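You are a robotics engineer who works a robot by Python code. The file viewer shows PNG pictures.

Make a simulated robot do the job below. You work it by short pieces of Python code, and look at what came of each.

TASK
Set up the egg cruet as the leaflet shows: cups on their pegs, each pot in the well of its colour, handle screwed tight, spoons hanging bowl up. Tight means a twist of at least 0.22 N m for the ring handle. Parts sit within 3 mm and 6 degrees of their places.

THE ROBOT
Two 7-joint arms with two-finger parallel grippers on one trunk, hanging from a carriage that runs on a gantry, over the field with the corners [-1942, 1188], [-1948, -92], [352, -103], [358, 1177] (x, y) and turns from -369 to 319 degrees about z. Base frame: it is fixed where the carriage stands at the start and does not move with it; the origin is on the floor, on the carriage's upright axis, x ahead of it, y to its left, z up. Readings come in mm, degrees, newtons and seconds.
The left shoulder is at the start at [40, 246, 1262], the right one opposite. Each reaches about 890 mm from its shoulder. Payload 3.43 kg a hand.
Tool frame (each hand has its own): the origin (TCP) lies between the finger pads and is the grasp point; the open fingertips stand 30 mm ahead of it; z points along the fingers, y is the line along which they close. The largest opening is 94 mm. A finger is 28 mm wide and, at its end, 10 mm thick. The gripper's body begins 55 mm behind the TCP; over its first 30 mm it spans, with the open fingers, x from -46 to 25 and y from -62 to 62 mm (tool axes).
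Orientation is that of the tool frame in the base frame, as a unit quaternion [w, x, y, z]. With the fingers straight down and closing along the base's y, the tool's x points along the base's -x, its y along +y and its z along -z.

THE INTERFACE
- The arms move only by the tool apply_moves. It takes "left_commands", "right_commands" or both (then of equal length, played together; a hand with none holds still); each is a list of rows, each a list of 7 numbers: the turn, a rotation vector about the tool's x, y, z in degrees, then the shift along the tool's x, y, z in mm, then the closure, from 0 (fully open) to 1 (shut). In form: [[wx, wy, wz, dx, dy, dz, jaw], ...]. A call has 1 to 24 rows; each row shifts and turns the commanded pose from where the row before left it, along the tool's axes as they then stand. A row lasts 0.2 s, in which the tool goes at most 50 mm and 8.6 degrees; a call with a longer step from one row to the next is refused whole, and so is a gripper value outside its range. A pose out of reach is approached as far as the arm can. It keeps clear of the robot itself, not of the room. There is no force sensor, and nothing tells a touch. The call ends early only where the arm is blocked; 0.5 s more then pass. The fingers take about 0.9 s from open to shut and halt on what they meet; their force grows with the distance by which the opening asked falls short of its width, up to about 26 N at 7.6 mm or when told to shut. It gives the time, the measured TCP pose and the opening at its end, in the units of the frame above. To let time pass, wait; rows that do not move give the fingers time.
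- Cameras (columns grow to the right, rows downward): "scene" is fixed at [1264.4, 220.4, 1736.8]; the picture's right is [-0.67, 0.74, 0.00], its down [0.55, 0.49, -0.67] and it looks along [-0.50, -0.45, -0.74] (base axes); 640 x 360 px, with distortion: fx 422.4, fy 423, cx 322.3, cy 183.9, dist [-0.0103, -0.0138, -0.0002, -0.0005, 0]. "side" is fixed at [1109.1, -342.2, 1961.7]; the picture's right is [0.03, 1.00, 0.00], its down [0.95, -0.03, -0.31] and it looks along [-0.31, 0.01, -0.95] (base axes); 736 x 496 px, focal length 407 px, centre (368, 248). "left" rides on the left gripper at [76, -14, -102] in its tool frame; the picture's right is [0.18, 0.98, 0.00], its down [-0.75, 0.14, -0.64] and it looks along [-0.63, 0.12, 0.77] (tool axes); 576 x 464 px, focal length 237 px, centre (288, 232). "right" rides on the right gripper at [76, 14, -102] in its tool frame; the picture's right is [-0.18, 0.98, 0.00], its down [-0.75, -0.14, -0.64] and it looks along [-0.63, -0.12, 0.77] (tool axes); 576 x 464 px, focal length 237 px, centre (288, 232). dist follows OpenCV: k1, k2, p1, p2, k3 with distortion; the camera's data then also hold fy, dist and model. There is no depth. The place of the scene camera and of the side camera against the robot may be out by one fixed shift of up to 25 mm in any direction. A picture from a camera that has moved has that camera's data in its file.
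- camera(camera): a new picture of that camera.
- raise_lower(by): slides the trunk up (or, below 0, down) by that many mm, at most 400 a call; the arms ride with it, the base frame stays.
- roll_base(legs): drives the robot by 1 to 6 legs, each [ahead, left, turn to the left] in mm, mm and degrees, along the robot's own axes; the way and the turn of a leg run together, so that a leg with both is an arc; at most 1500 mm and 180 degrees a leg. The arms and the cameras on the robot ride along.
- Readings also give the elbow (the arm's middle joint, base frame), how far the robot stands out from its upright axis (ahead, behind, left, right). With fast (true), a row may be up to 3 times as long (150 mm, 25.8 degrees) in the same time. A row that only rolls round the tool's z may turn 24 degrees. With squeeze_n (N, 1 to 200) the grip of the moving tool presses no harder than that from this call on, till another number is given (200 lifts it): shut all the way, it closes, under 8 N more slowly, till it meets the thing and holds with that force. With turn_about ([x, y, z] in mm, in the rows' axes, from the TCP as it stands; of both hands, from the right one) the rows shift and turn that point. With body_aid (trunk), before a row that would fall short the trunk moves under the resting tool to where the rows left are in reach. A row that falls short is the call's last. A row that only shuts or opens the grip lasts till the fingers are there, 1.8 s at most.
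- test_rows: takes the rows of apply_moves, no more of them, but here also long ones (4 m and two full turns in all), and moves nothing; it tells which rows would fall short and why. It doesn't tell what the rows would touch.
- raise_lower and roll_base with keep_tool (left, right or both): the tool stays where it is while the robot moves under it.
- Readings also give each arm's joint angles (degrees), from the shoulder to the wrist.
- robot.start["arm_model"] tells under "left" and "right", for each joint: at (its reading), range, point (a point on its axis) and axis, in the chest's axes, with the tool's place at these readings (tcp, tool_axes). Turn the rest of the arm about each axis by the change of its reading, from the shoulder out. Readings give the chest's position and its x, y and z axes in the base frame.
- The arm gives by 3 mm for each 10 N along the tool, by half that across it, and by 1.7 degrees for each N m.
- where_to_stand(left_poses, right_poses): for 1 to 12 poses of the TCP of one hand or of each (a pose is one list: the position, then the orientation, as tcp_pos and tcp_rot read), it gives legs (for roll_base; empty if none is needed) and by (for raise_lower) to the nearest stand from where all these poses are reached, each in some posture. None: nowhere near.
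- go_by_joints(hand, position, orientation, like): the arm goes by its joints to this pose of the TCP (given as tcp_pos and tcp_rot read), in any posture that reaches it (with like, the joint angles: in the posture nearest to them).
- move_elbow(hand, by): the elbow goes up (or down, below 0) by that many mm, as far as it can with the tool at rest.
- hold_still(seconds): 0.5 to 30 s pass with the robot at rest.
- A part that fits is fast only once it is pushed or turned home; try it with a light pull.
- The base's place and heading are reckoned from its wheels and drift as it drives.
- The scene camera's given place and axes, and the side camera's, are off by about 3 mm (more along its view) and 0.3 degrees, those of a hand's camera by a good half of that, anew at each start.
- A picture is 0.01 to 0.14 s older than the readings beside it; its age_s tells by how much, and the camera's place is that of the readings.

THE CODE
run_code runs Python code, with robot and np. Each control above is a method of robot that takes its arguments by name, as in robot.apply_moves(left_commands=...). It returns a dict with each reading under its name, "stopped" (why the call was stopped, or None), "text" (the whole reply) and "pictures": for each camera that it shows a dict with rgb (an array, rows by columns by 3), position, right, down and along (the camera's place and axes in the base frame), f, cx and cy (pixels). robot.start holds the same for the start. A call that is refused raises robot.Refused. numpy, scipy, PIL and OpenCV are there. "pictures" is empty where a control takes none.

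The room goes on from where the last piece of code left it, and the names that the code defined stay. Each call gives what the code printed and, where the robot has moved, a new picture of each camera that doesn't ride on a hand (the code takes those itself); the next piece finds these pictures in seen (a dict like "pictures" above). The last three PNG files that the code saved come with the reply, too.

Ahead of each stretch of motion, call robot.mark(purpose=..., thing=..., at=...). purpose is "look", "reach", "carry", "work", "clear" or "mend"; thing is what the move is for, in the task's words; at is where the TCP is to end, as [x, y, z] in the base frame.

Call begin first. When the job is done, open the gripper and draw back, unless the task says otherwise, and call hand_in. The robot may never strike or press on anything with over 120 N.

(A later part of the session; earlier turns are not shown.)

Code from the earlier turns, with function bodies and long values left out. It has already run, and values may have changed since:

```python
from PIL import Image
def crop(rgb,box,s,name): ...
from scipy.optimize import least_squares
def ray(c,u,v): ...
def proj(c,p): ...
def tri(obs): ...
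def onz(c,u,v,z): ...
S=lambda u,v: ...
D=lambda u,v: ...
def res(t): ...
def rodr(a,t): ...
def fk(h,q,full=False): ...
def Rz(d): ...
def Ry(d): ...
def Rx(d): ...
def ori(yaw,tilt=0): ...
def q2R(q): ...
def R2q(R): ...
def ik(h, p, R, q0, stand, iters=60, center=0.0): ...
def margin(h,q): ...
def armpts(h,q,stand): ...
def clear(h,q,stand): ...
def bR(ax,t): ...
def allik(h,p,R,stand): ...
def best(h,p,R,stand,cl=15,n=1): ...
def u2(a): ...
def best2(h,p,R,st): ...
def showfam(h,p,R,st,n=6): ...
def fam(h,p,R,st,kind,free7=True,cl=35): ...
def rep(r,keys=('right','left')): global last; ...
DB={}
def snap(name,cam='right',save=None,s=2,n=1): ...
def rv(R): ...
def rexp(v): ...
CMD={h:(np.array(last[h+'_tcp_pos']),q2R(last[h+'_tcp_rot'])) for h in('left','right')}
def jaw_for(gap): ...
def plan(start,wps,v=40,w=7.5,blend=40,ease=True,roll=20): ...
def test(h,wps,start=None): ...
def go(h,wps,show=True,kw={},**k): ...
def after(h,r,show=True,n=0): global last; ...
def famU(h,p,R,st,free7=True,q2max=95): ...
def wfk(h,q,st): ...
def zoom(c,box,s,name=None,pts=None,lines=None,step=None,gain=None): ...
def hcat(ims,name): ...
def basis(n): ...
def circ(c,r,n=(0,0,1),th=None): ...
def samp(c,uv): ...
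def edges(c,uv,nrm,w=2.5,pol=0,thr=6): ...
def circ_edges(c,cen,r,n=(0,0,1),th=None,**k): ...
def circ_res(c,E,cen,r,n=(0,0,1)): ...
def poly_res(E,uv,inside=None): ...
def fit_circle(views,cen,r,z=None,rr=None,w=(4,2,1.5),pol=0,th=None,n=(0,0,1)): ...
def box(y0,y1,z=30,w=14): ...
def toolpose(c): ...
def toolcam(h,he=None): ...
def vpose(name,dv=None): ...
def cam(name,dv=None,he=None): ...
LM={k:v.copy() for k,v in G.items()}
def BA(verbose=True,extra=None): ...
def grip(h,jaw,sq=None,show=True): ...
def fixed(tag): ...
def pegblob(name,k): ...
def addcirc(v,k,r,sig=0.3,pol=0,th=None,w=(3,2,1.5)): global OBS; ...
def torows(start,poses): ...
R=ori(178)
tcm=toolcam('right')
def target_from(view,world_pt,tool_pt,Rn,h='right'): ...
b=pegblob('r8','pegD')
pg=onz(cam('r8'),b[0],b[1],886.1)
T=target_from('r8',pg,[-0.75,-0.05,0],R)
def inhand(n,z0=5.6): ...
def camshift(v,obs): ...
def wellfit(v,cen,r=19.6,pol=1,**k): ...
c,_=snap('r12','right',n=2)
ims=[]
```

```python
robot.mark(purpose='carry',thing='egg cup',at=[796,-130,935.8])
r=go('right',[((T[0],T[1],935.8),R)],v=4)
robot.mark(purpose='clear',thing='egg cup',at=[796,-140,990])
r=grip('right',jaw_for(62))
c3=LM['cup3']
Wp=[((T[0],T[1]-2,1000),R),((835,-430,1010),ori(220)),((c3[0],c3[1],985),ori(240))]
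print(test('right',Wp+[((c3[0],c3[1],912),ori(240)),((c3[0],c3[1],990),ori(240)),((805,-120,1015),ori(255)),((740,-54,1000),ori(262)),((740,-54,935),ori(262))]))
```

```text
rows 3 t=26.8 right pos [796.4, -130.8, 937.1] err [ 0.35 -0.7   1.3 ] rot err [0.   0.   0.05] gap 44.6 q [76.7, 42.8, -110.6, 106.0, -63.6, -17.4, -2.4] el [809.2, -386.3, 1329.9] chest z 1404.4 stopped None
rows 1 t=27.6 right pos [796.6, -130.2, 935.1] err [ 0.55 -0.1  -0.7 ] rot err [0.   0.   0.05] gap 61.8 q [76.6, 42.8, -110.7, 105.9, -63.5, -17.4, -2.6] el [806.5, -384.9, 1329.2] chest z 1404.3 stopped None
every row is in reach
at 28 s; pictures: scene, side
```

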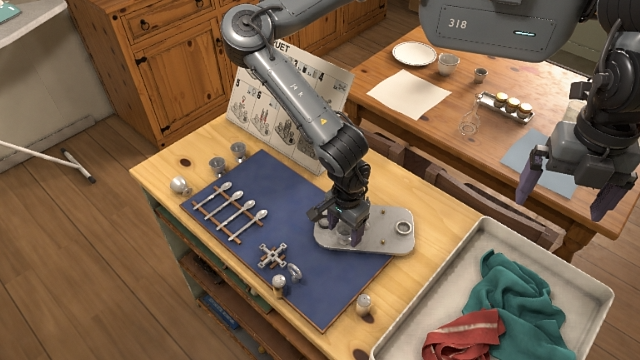

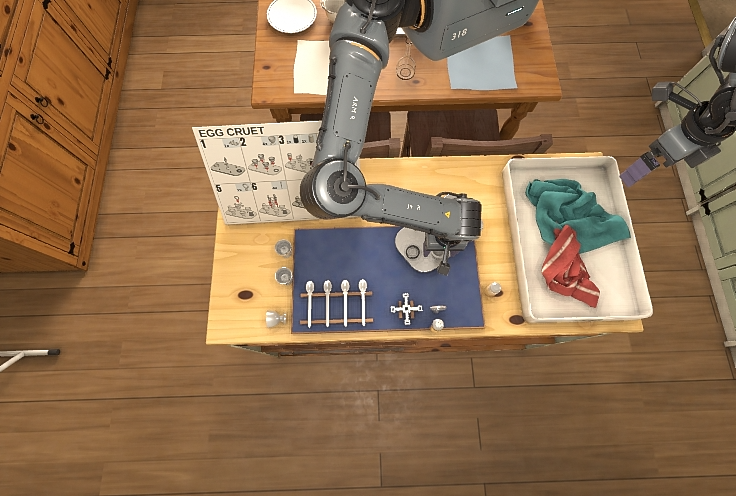

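```python
robot.mark(purpose='reach',thing='egg cup',at=[848,-553,912])
r=go('right',[((T[0],T[1]-1,1005),R),((835,-430,1005),ori(220)),((c3[0],c3[1]+4,975),ori(240))],v=40,blend=30)
c,_=snap('r13','right','a.png',n=2)
C=cam('r13')
for k in('cup3','cup2'):
    x,e,Es=fit_circle([C],LM[k],22.6,rr=22.6,pol=0,w=(3,2,1.2));print(k,x,e,LM[k])
```

```text
rows 14 t=30.9 right pos [847.8, -550.6, 976.0] err [ 0.21 -1.07  1.  ] rot err [0.14 0.21 0.1 ] gap 61.8 q [79.2, 96.9, -110.6, 95.2, -58.7, -1.2, -127.7] el [615.5, -617.6, 1392.1] chest z 1400.0 stopped None
cup3 [ 848.2  -552.71  908.39   22.6 ] 0.13865662132040568 [ 847.59 -553.53  905.22]
cup2 [ 761.12 -561.19  896.28   22.6 ] 0.5901403147780269 [ 769.06 -556.18  907.25]
at 31 s; pictures: scene, side, a.png
```

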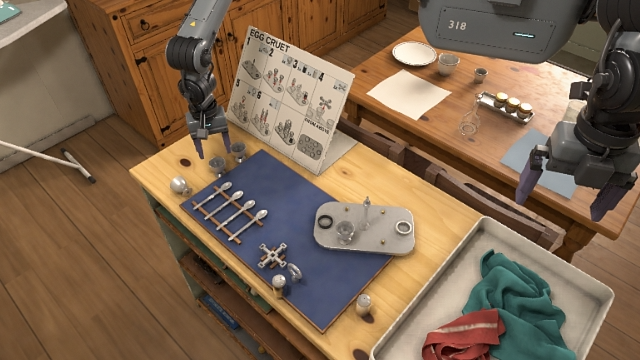

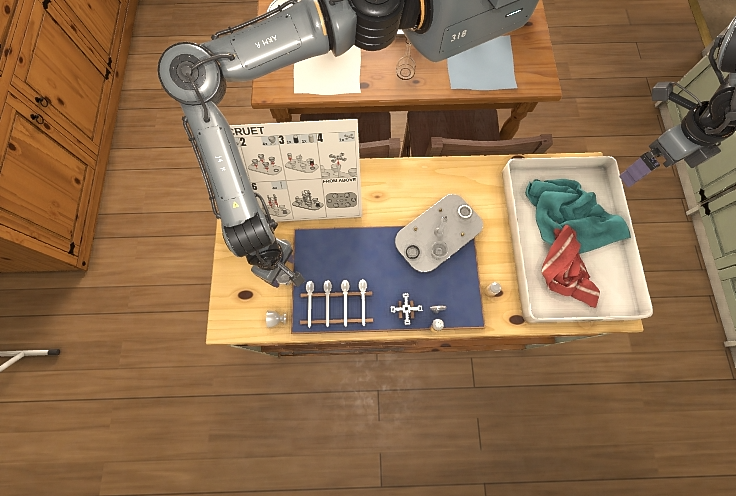

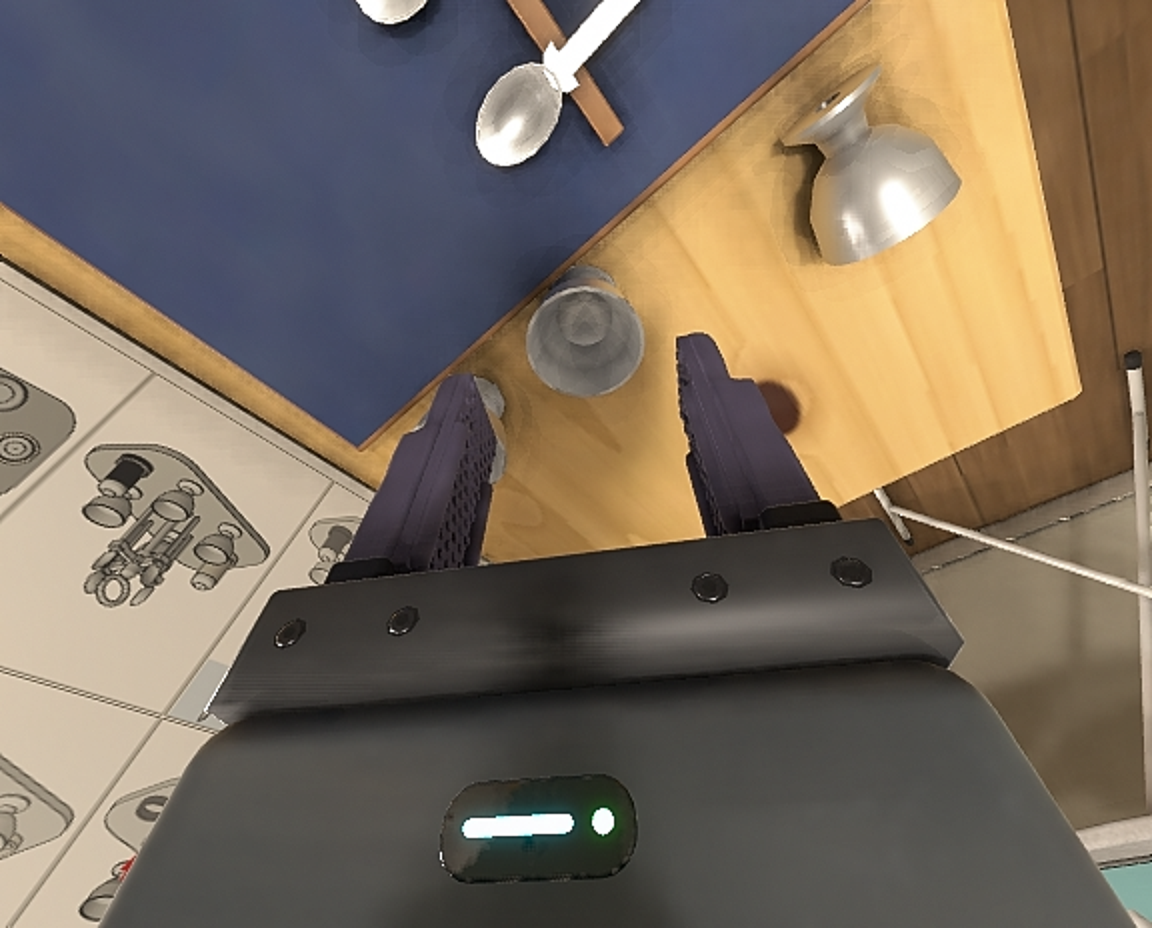

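```python
R=ori(240)
T=target_from('r13',[848.2,-552.7,908.4],[0,0,5.7],R);print(T)
r=go('right',[((T[0],T[1],950),R),(T,R)],v=26,blend=12)
r=grip('right',1.0)
c,_=snap('r14','right',n=2);print(inhand('r14'))
robot.mark(purpose='carry',thing='egg cup',at=[740,-54,936])
r=go('right',[(T+[0,0,22],R)],v=10)
c,_=snap('r15','right',n=2);print(inhand('r15'))
hcat([zoom('r14',(220,145,370,290),4.5),zoom('r15',(220,145,370,290),4.5)],'a.png')
im=Image.fromarray(DB['r13']['rgb']).crop((25,205,155,320)).resize((130*8,115*8),Image.BICUBIC).rotate(-150,Image.BICUBIC);im.save('b.png')
```

```text
[ 848.07 -552.41  913.81]
rows 4 t=32.2 right pos [848.1, -553.3, 913.5] err [ 0.03 -0.89 -0.31] rot err [0.04 0.16 0.  ] gap 61.8 q [72.5, 90.0, -116.4, 88.6, -46.1, 1.1, -126.2] el [647.9, -603.3, 1377.5] chest z 1400.0 stopped None
rows 1 t=33.4 right pos [848.1, -553.3, 913.5] err [ 0.03 -0.89 -0.31] rot err [0.2  0.11 0.  ] gap 43.9 q [72.5, 90.0, -116.4, 88.6, -46.1, 1.1, -126.2] el [647.9, -603.3, 1377.5] chest z 1400.0 stopped None
(array([ 0.11, -0.02,  6.61, 22.6 ]), np.float64(0.18303803719747685))
rows 4 t=35.1 right pos [846.8, -552.2, 935.5] err [-1.27  0.21 -0.31] rot err [0.2  0.11 0.  ] gap 43.9 q [74.0, 92.8, -113.7, 91.2, -50.4, 0.1, -127.0] el [635.9, -609.0, 1384.9] chest z 1400.0 stopped None
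(array([ 0.07,  0.02,  6.65, 22.6 ]), np.float64(0.18331840502479313))
at 35 s; pictures: scene, side, a.png, b.png
```

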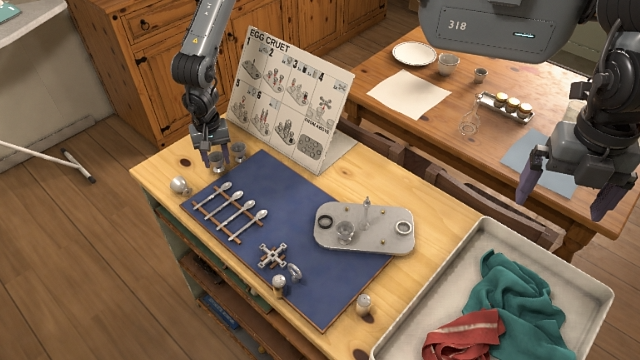

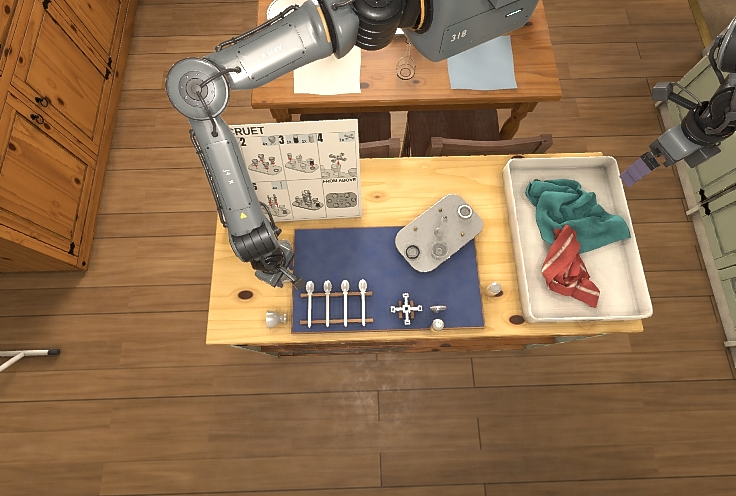

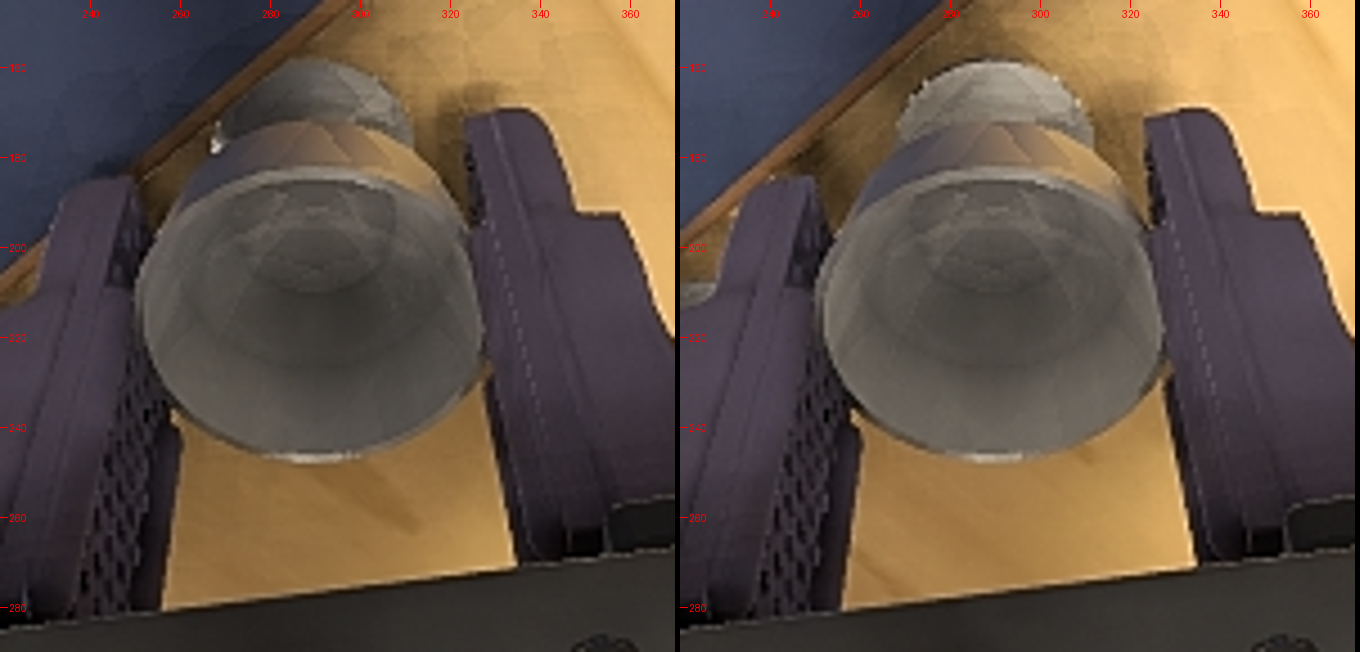

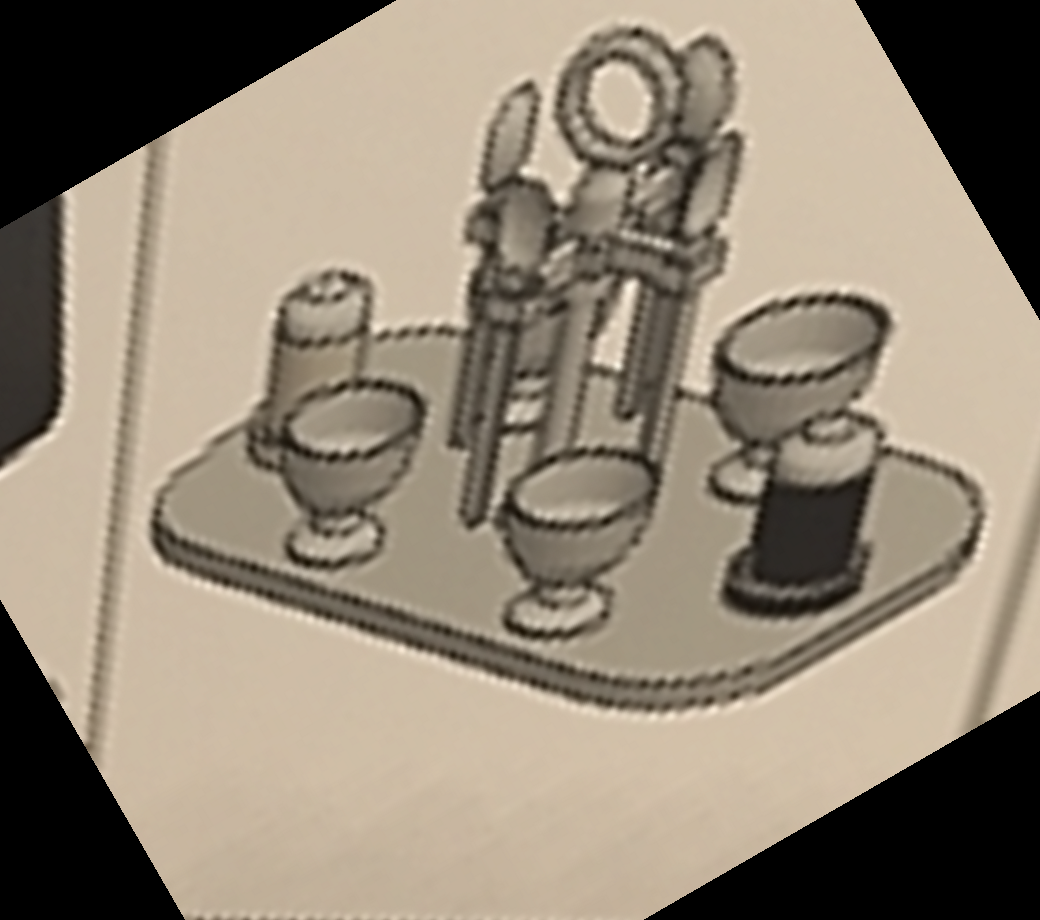

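```python
R=ori(262)
r=go('right',[((845,-520,1005),ori(242)),((812,-130,1012),ori(258)),((790,-58,1005),R),((772,-54,968),R)],v=40,blend=35)
c,_=snap('r16','right','a.png',n=2);print(inhand('r16',6.6))
for k in 'ABC': print(k,pegblob('r16','peg'+k),proj(cam('r16'),LM['peg'+k]))
```

```text
rows 17 t=38.9 right pos [770.9, -53.5, 967.5] err [-1.1  0.5 -0.5] rot err [-0.01 -0.16 -0.19] gap 43.9 q [79.4, 31.1, -107.5, 104.9, -70.1, -14.7, -74.3] el [817.7, -315.7, 1334.8] chest z 1401.4 stopped None
(array([ 0.37,  0.11,  6.33, 22.6 ]), np.float64(0.2507846072877269))
A (195.44247572815533, 255.90112690707352, np.float64(4.656793770972795)) [209.03 243.4 ]
B (284.5373922093369, 276.18626102686096, np.float64(4.945580777927129)) [283.43 276.76]
C (255.23202953871925, 175.82697139543873, np.float64(4.391627113415168)) [253.82 175.23]
at 39 s; pictures: scene, side, a.png
```

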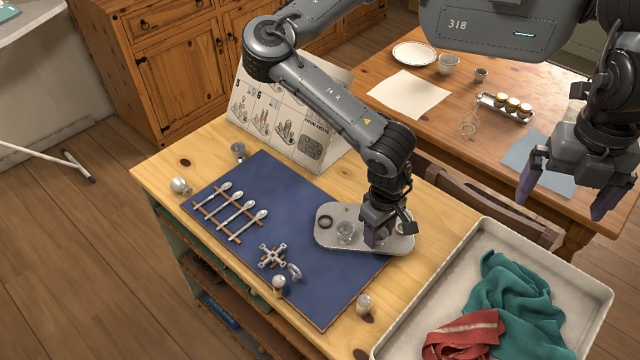

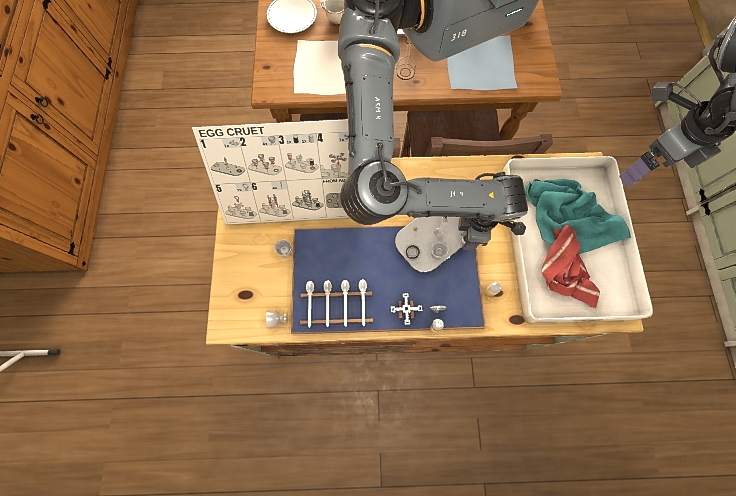

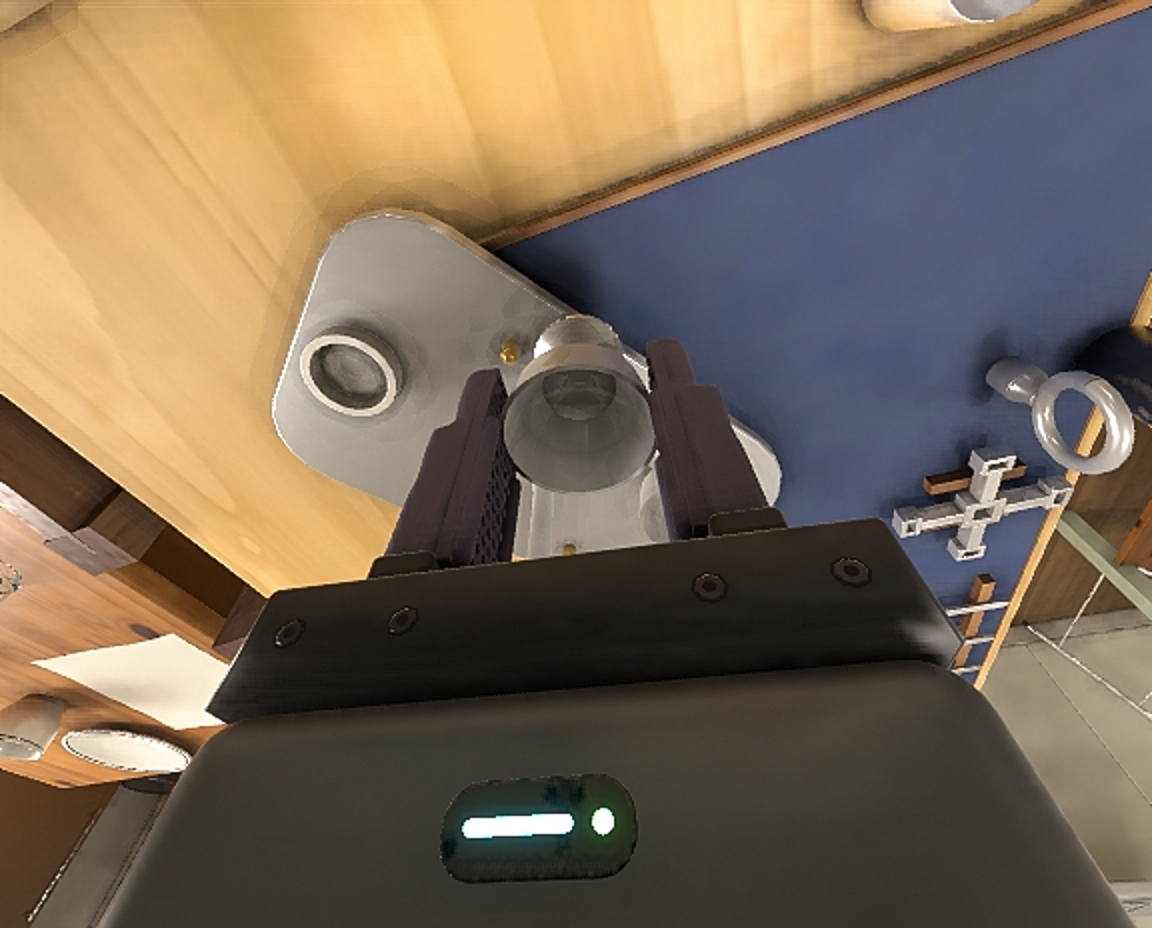

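```python
def cupmodel(rim,ax=(0,0,1)):
    ax=np.array(ax,float);rim=np.array(rim,float)
    return [circ(rim,22.6,ax),circ(rim+48.5*ax,15.8,ax)]
ln=[proj(tcm,l) for l in cupmodel([0.1,0,6.6])]
hcat([zoom('r15',(240,145,340,255),6.5,lines=ln),zoom('r16',(240,145,340,255),6.5,lines=ln)],'a.png')
b=pegblob('r16','pegC');pg=onz(cam('r16'),b[0],b[1],886.2);print(pg)
T=target_from('r16',pg,[0.1,0,0],R);print(T)
```

```text
[740.78 -54.99 886.2 ]
[741.46 -55.86 886.11]
at 39 s; pictures: a.png
```

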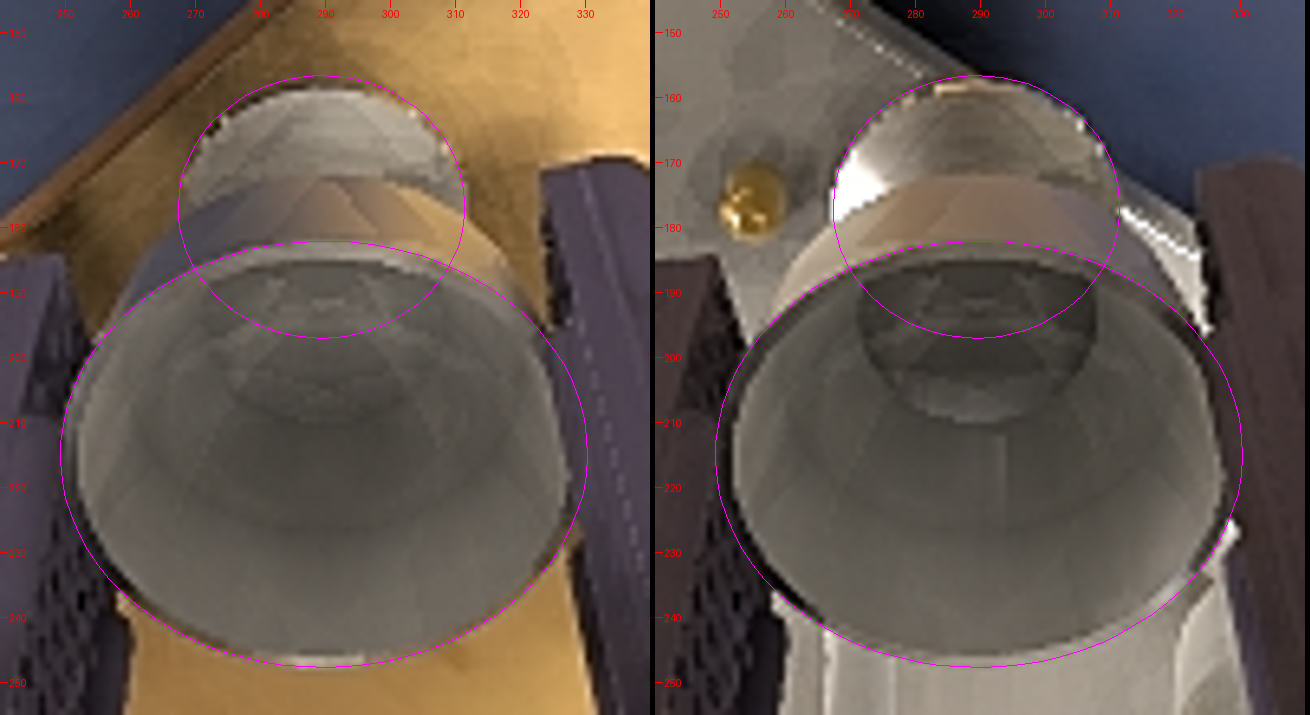

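```python
r=go('right',[((T[0],T[1],959),R),((T[0],T[1],947),R)],v=14,blend=7)
r=go('right',[((T[0],T[1],936.2),R)],v=5)
c,_=snap('r17','right',n=2);c['contact']=True;print(inhand('r17',6.6))
x,e,E=wellfit('r17',[671.4,-40.2,889.6],pol=-1,w=(3,1.5,1.2));print(x,e,x[:3]-vpose('r17')[0])
x,e,E=wellfit('r16',[671.4,-40.2,889.6],pol=-1,w=(3,1.5,1.2));print(x,e,x[:3]-vpose('r16')[0])
zoom('r17',(150,130,350,260),6,'a.png',lines=ln)
```

```text
rows 5 t=40.3 right pos [741.2, -55.6, 946.2] err [-0.26  0.26 -0.8 ] rot err [-0.09 -0.08 -0.19] gap 43.9 q [76.3, 29.9, -108.7, 106.9, -68.8, -18.7, -71.6] el [813.9, -311.4, 1319.5] chest z 1401.4 stopped None
rows 4 t=41.3 right pos [740.7, -56.5, 938.2] err [-0.76 -0.64  2.  ] rot err [ 0.09  0.08 -0.11] gap 43.9 q [75.4, 29.6, -109.1, 105.7, -67.7, -19.1, -72.7] el [813.2, -307.6, 1310.5] chest z 1401.5 stopped None
(array([ 0.22,  0.11,  6.46, 22.6 ]), np.float64(0.20548575177648404))
[670.88 -42.96 889.66  19.6 ] 0.10970131652380882 [-69.19  12.43 -48.52]
[671.48 -42.63 889.35  19.6 ] 0.17985317495424213 [-99.84  10.6  -78.74]
at 41 s; pictures: scene, side, a.png
```

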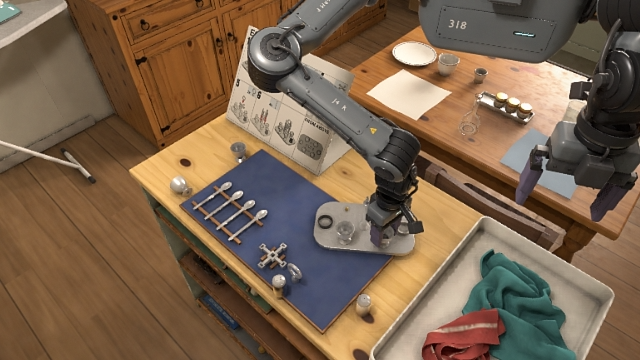

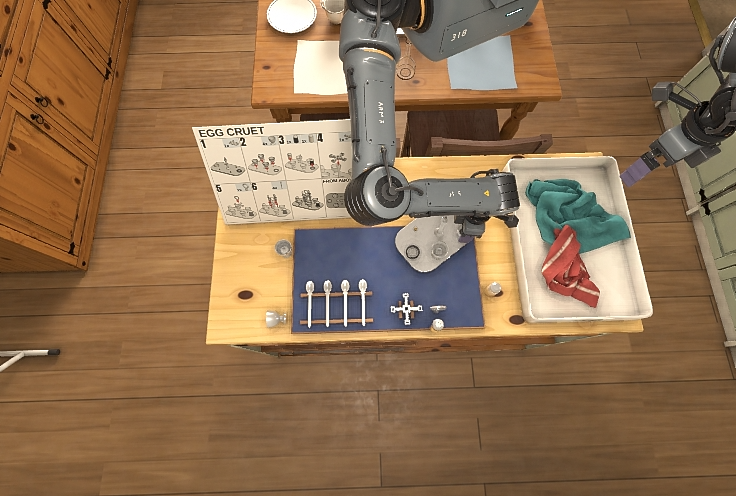

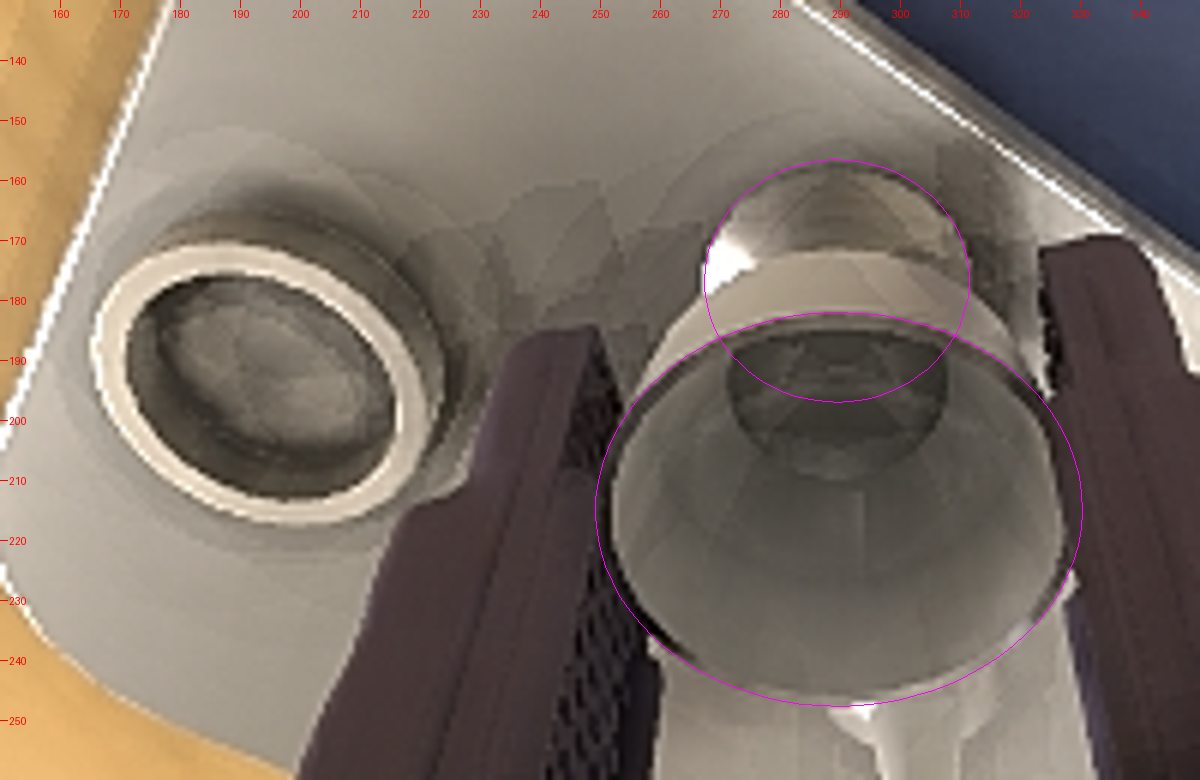

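```python
robot.mark(purpose='clear',thing='egg cup',at=[745,-56,1010])
r=grip('right',jaw_for(62))
hcat([zoom('r13',(380,20,500,145),5.5),zoom('r15',(400,0,560,150),4.5)],'a.png')
zoom('r0',(80,65,135,112),14,'b.png')
```

```text
rows 1 t=42.1 right pos [741.3, -56.7, 935.3] err [-0.16 -0.84 -0.9 ] rot err [ 0.17  0.15 -0.11] gap 61.8 q [75.2, 29.7, -109.2, 105.4, -67.4, -19.2, -73.1] el [810.6, -307.9, 1310.8] chest z 1401.3 stopped None
at 42 s; pictures: scene, side, a.png, b.png
```

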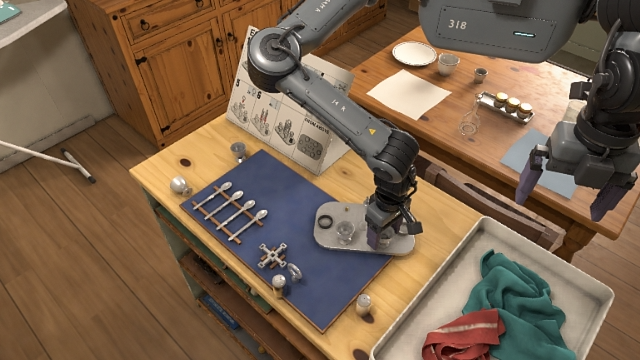

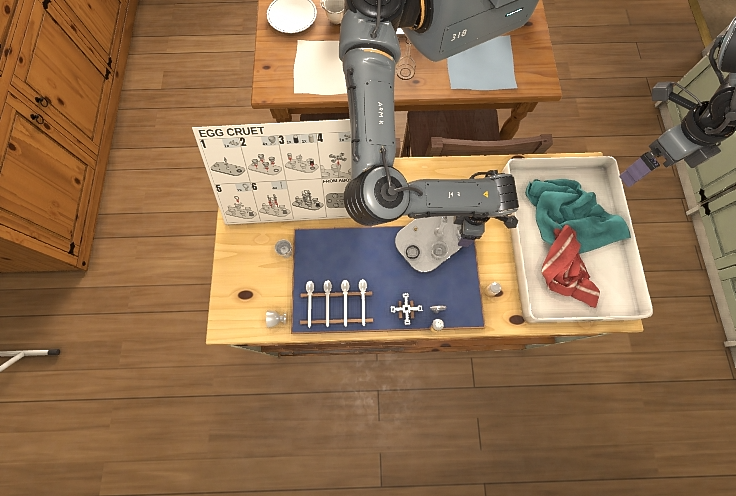

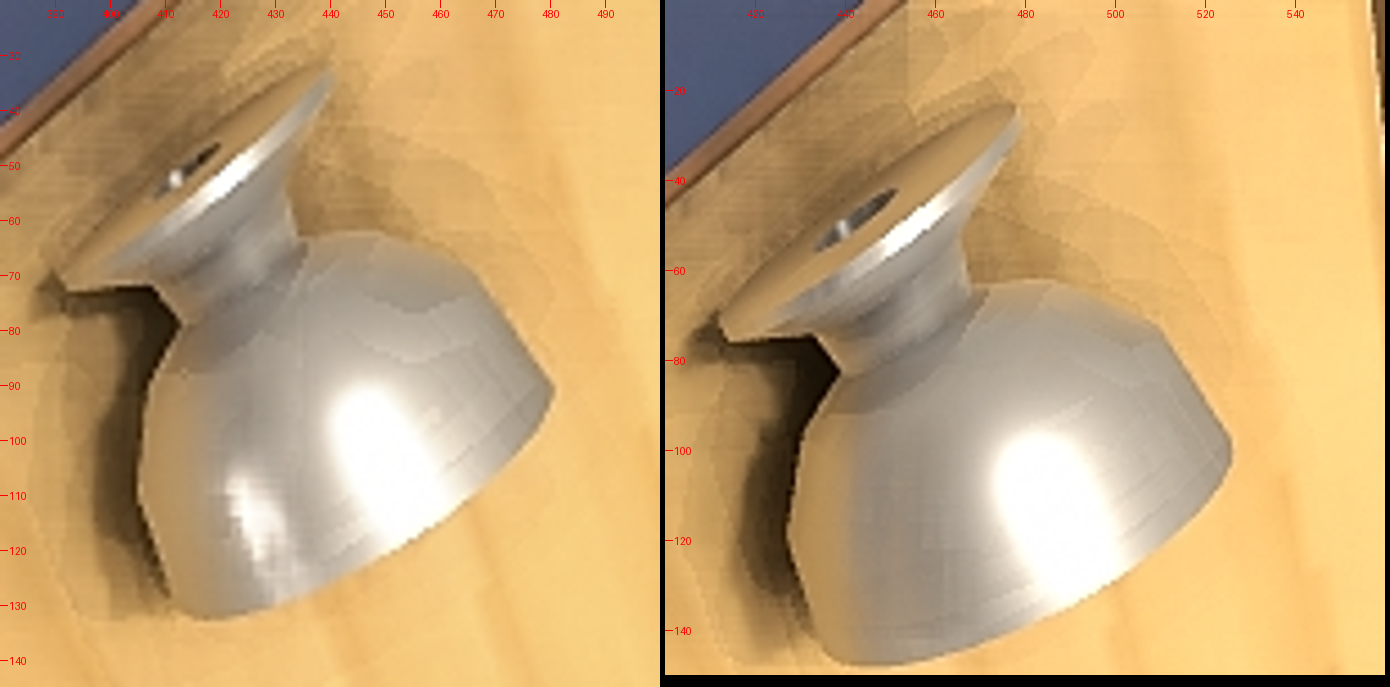

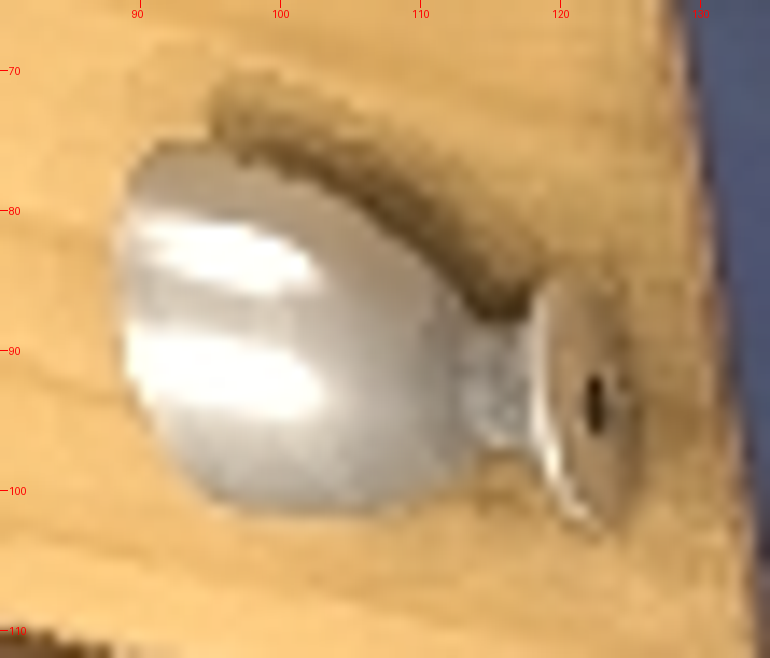

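```python
hob=[('r13',414.3,50.8),('r15',442.3,48.7),('r0',122.5,93.8),('sc0',187.9,192.25)]
hole,e=tri([(cam(v),u,w) for v,u,w in hob]);print(hole,e)
def axv(az,el): return np.array([np.cos(np.radians(el))*np.cos(np.radians(az)),np.cos(np.radians(el))*np.sin(np.radians(az)),np.sin(np.radians(el))])
RE={'r13':np.array([(480.6,91),(476.5,99),(465,109.6),(452,118.2),(440,124.8),(428,130.3),(418,132.4),(412.5,131.5)]),
    'r15':np.array([(526,101),(521,110.5),(508,121.5),(492,131.5),(476,139.5),(460,145.3),(446,147.7),(437,146)]),
    'r0':np.array([(91.5,75.5),(89,78.5),(88.3,84),(89.2,91),(92,97),(95,100.3)])}
def f(y):
    up=axv(y[3],y[4]);rim=y[:3]+y[5]*up
    o=[(proj(cam(v),y[:3])-[u,w])/(1 if v[0]=='r' else 1) for v,u,w in hob]+[circ_res(cam(v),E,rim,22.6,up) for v,E in RE.items()]+[[(y[5]-48.5)/1.0]]
    return np.concatenate(o)
s=least_squares(f,np.r_[hole,-90,8,48.5]);y=s.x;print(y,np.abs(s.fun).max())
up4=axv(y[3],y[4]);foot4=y[:3];rim4=foot4+y[5]*up4;print(rim4)
hcat([zoom(v,b,sx,lines=[proj(cam(v),l) for l in cupmodel(rim4,-up4)]) for v,b,sx in(('r13',(380,20,500,145),4),('r15',(400,0,560,150),3.4),('sd0',(255,300,300,340),8))],'a.png')
yaw4=y[3]
for b in(28,33):
    Rp=ori(yaw4,-b);Tp=rim4-10*Rp[:,2];print(Tp)
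    tl=90-y[4]-b
    Rq=ori(100,tl);Tq=np.array([719.4,-185.5,930.8])-10*Rq[:,2]
    print(b,test('right',[((741,-56,1012),ori(262)),((830,-130,1030),ori(262)),((930,-520,1000),ori(265,-15)),(Tp-70*Rp[:,2],Rp),(Tp,Rp),(Tp+[-20,0,70],Rp),((880,-520,1020),ori(yaw4,-b)@Rz(60)),((820,-420,1020),ori(95,40)@Rz(-60)),(Tq+[30,-60,50],Rq),(Tq+[0,0,25],Rq),(Tq,Rq)]))
```

```text
[ 957.67 -551.04  873.61] [0.15 0.76 0.47 1.2 ]
[ 958.3  -551.79  870.38  -90.13   10.66   48.23] 0.9685238329271328
[ 958.2  -599.19  879.3 ]
[ 958.19 -603.88  888.13]
28 every row is in reach
[ 958.19 -604.64  887.69]
33 right hand would fall short: row 4, 5 (row 4: the arm is stretched; short by 7.0 mm and 1.0 degrees; another posture of the arm reaches the last pose; with body_aid the robot looks for a place from which the rows are in reach)
at 42 s; pictures: scene, side, a.png
```

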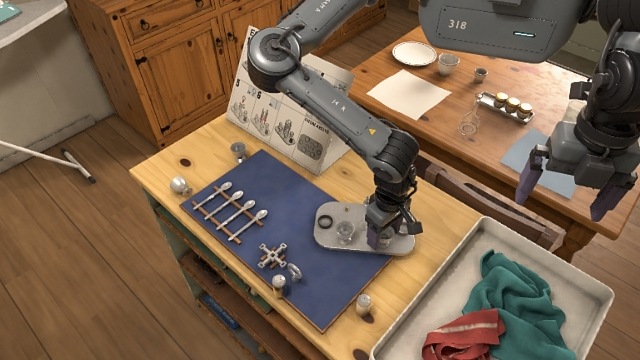

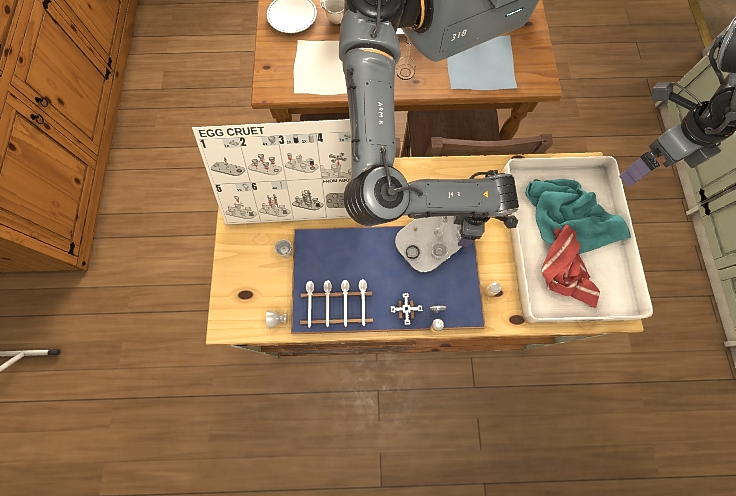

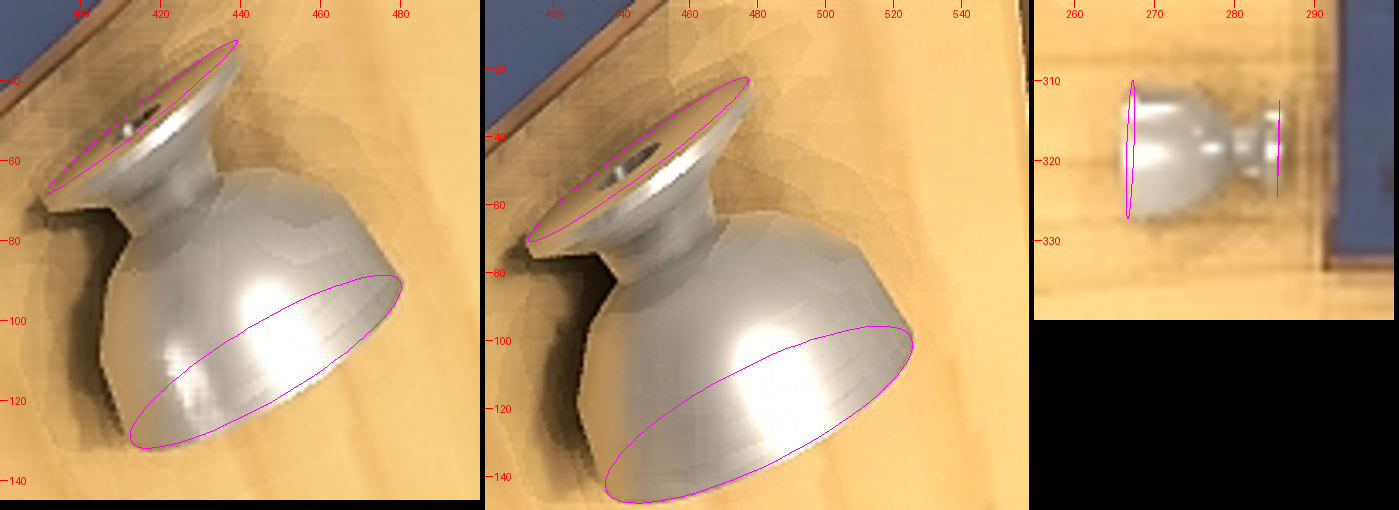

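```python
rim4=np.array([957.5,-598.5,882.3]);Rp=ori(-90,-28);Tp=rim4-16*Rp[:,2]
robot.mark(purpose='reach',thing='egg cup',at=[957,-606,896])
p0=CMD['right'][0]
r=go('right',[((p0[0],p0[1],1015),ori(262)),((835,-125,1025),ori(262),jaw_for(66)),((935,-520,990),ori(267,-18),jaw_for(72)),(Tp-55*Rp[:,2],Rp)],v=42,blend=32)
c,_=snap('r18','right','a.png',n=2)
C=cam('r18');up4=axv(-90,8)
zoom('r18',(230,70,360,200),7,'b.png',lines=[proj(C,l) for l in cupmodel(rim4,-up4)])
```

```text
rows 19 t=46.3 right pos [957.5, -631.1, 944.8] err [ 0.    0.73 -0.19] rot err [-0.08  0.04  0.18] gap 71.1 q [59.0, 66.7, -124.3, 24.9, -24.2, 72.0, -157.8] el [728.6, -521.8, 1300.7] chest z 1399.2 stopped None
at 46 s; pictures: scene, side, a.png, b.png
```

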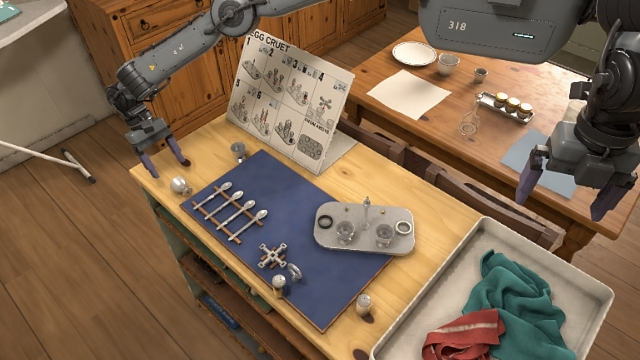

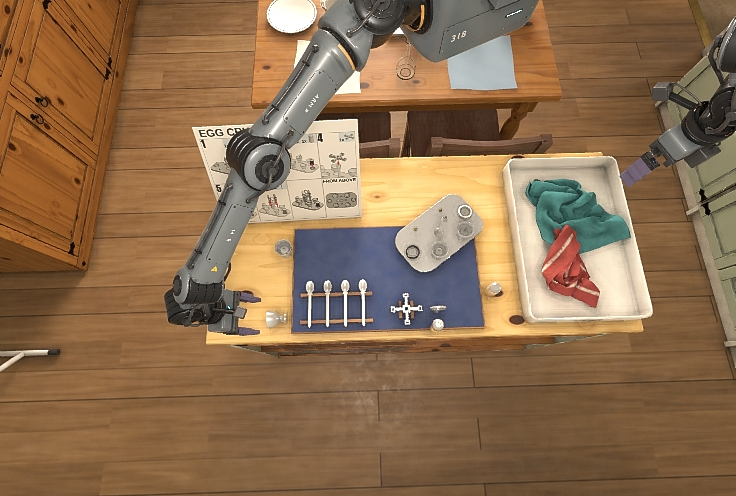

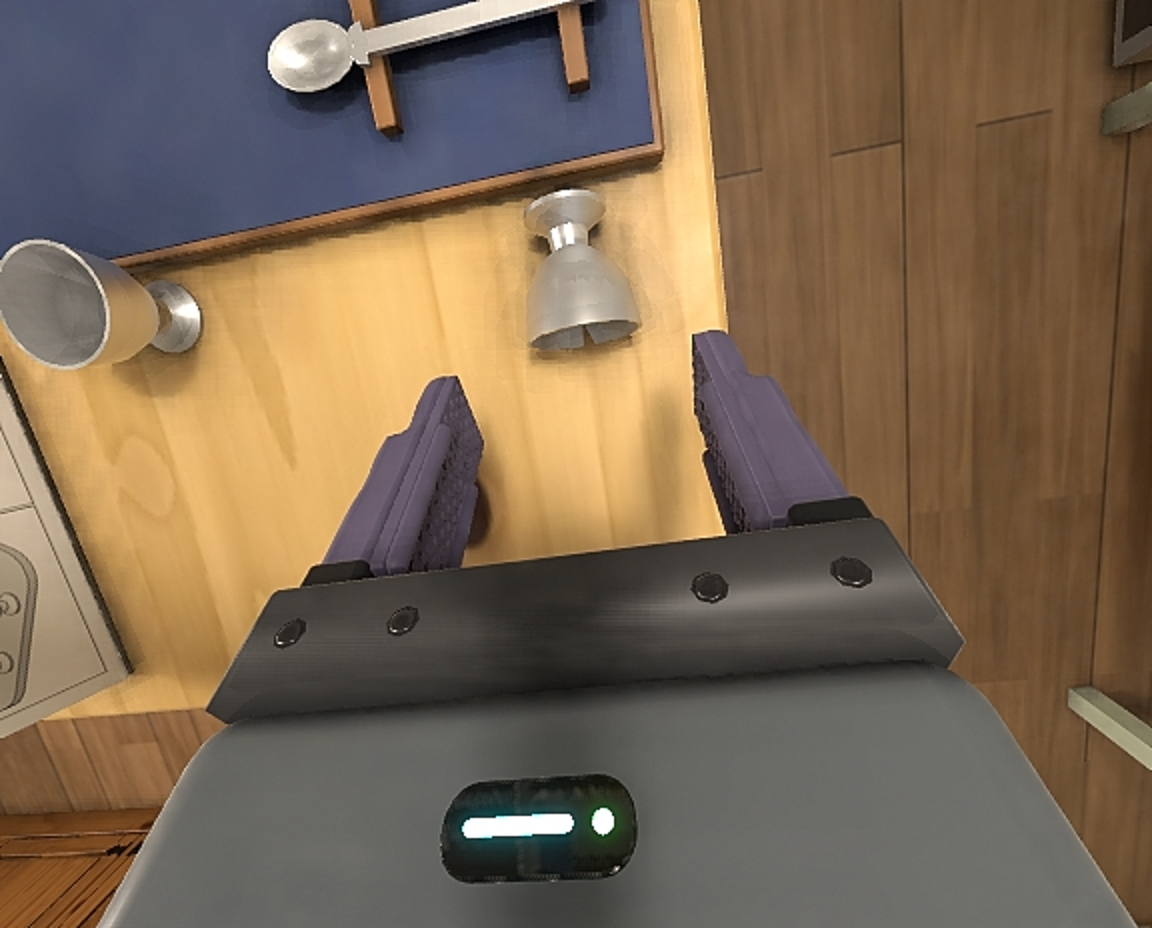

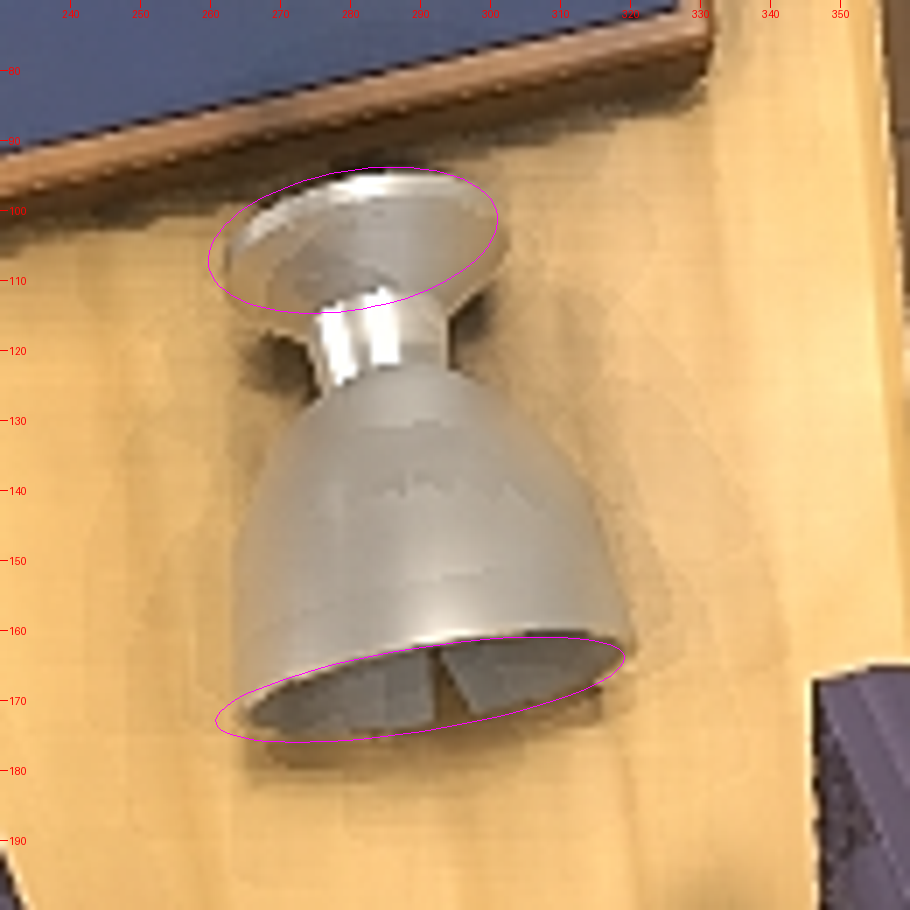

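```python
rim4=np.array([958.9,-597.8,882.0])
Tp=target_from('r18',rim4,[-2,0,15],Rp);print(Tp);print(test('right',[(Tp,Rp)]))
r=go('right',[(Tp,Rp)],v=20)
c,_=snap('r19','right',n=2)
r=grip('right',1.0)
c,_=snap('r20','right',n=2)
robot.mark(purpose='carry',thing='egg cup',at=[724,-198,940])
r=go('right',[(Tp+[-3,0,20],Rp)],v=8)
c,_=snap('r21','right',n=2)
dn=Rp.T@(-up4);print(dn)
ln=[proj(tcm,l) for l in cupmodel([-2,0,15],dn)]
hcat([zoom(v,(230,100,350,240),3.8,lines=ln) for v in('r19','r20','r21')],'a.png')
```

```text
[ 959.08 -603.74  895.68]
every row is in reach
rows 5 t=47.7 right pos [957.7, -603.1, 896.0] err [-1.38  0.64  0.32] rot err [-0.18 -0.02  0.08] gap 71.1 q [48.9, 60.8, -116.9, 19.8, -17.0, 70.2, -151.6] el [726.8, -507.4, 1263.8] chest z 1399.1 stopped None
rows 1 t=49.1 right pos [958.0, -603.4, 896.3] err [-1.08  0.34  0.62] rot err [-0.36 -0.   -0.  ] gap 41.2 q [48.9, 60.8, -116.9, 19.8, -17.0, 70.2, -151.6] el [726.8, -507.4, 1263.8] chest z 1399.1 stopped None
rows 4 t=50.2 right pos [955.4, -604.0, 917.1] err [-0.68 -0.26  1.42] rot err [-0.36 -0.16 -0.04] gap 41.2 q [57.3, 66.9, -120.4, 30.8, -23.8, 65.3, -156.7] el [723.6, -526.2, 1300.1] chest z 1399.1 stopped None
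[0.81 0.   0.59]
at 50 s; pictures: scene, side, a.png
```

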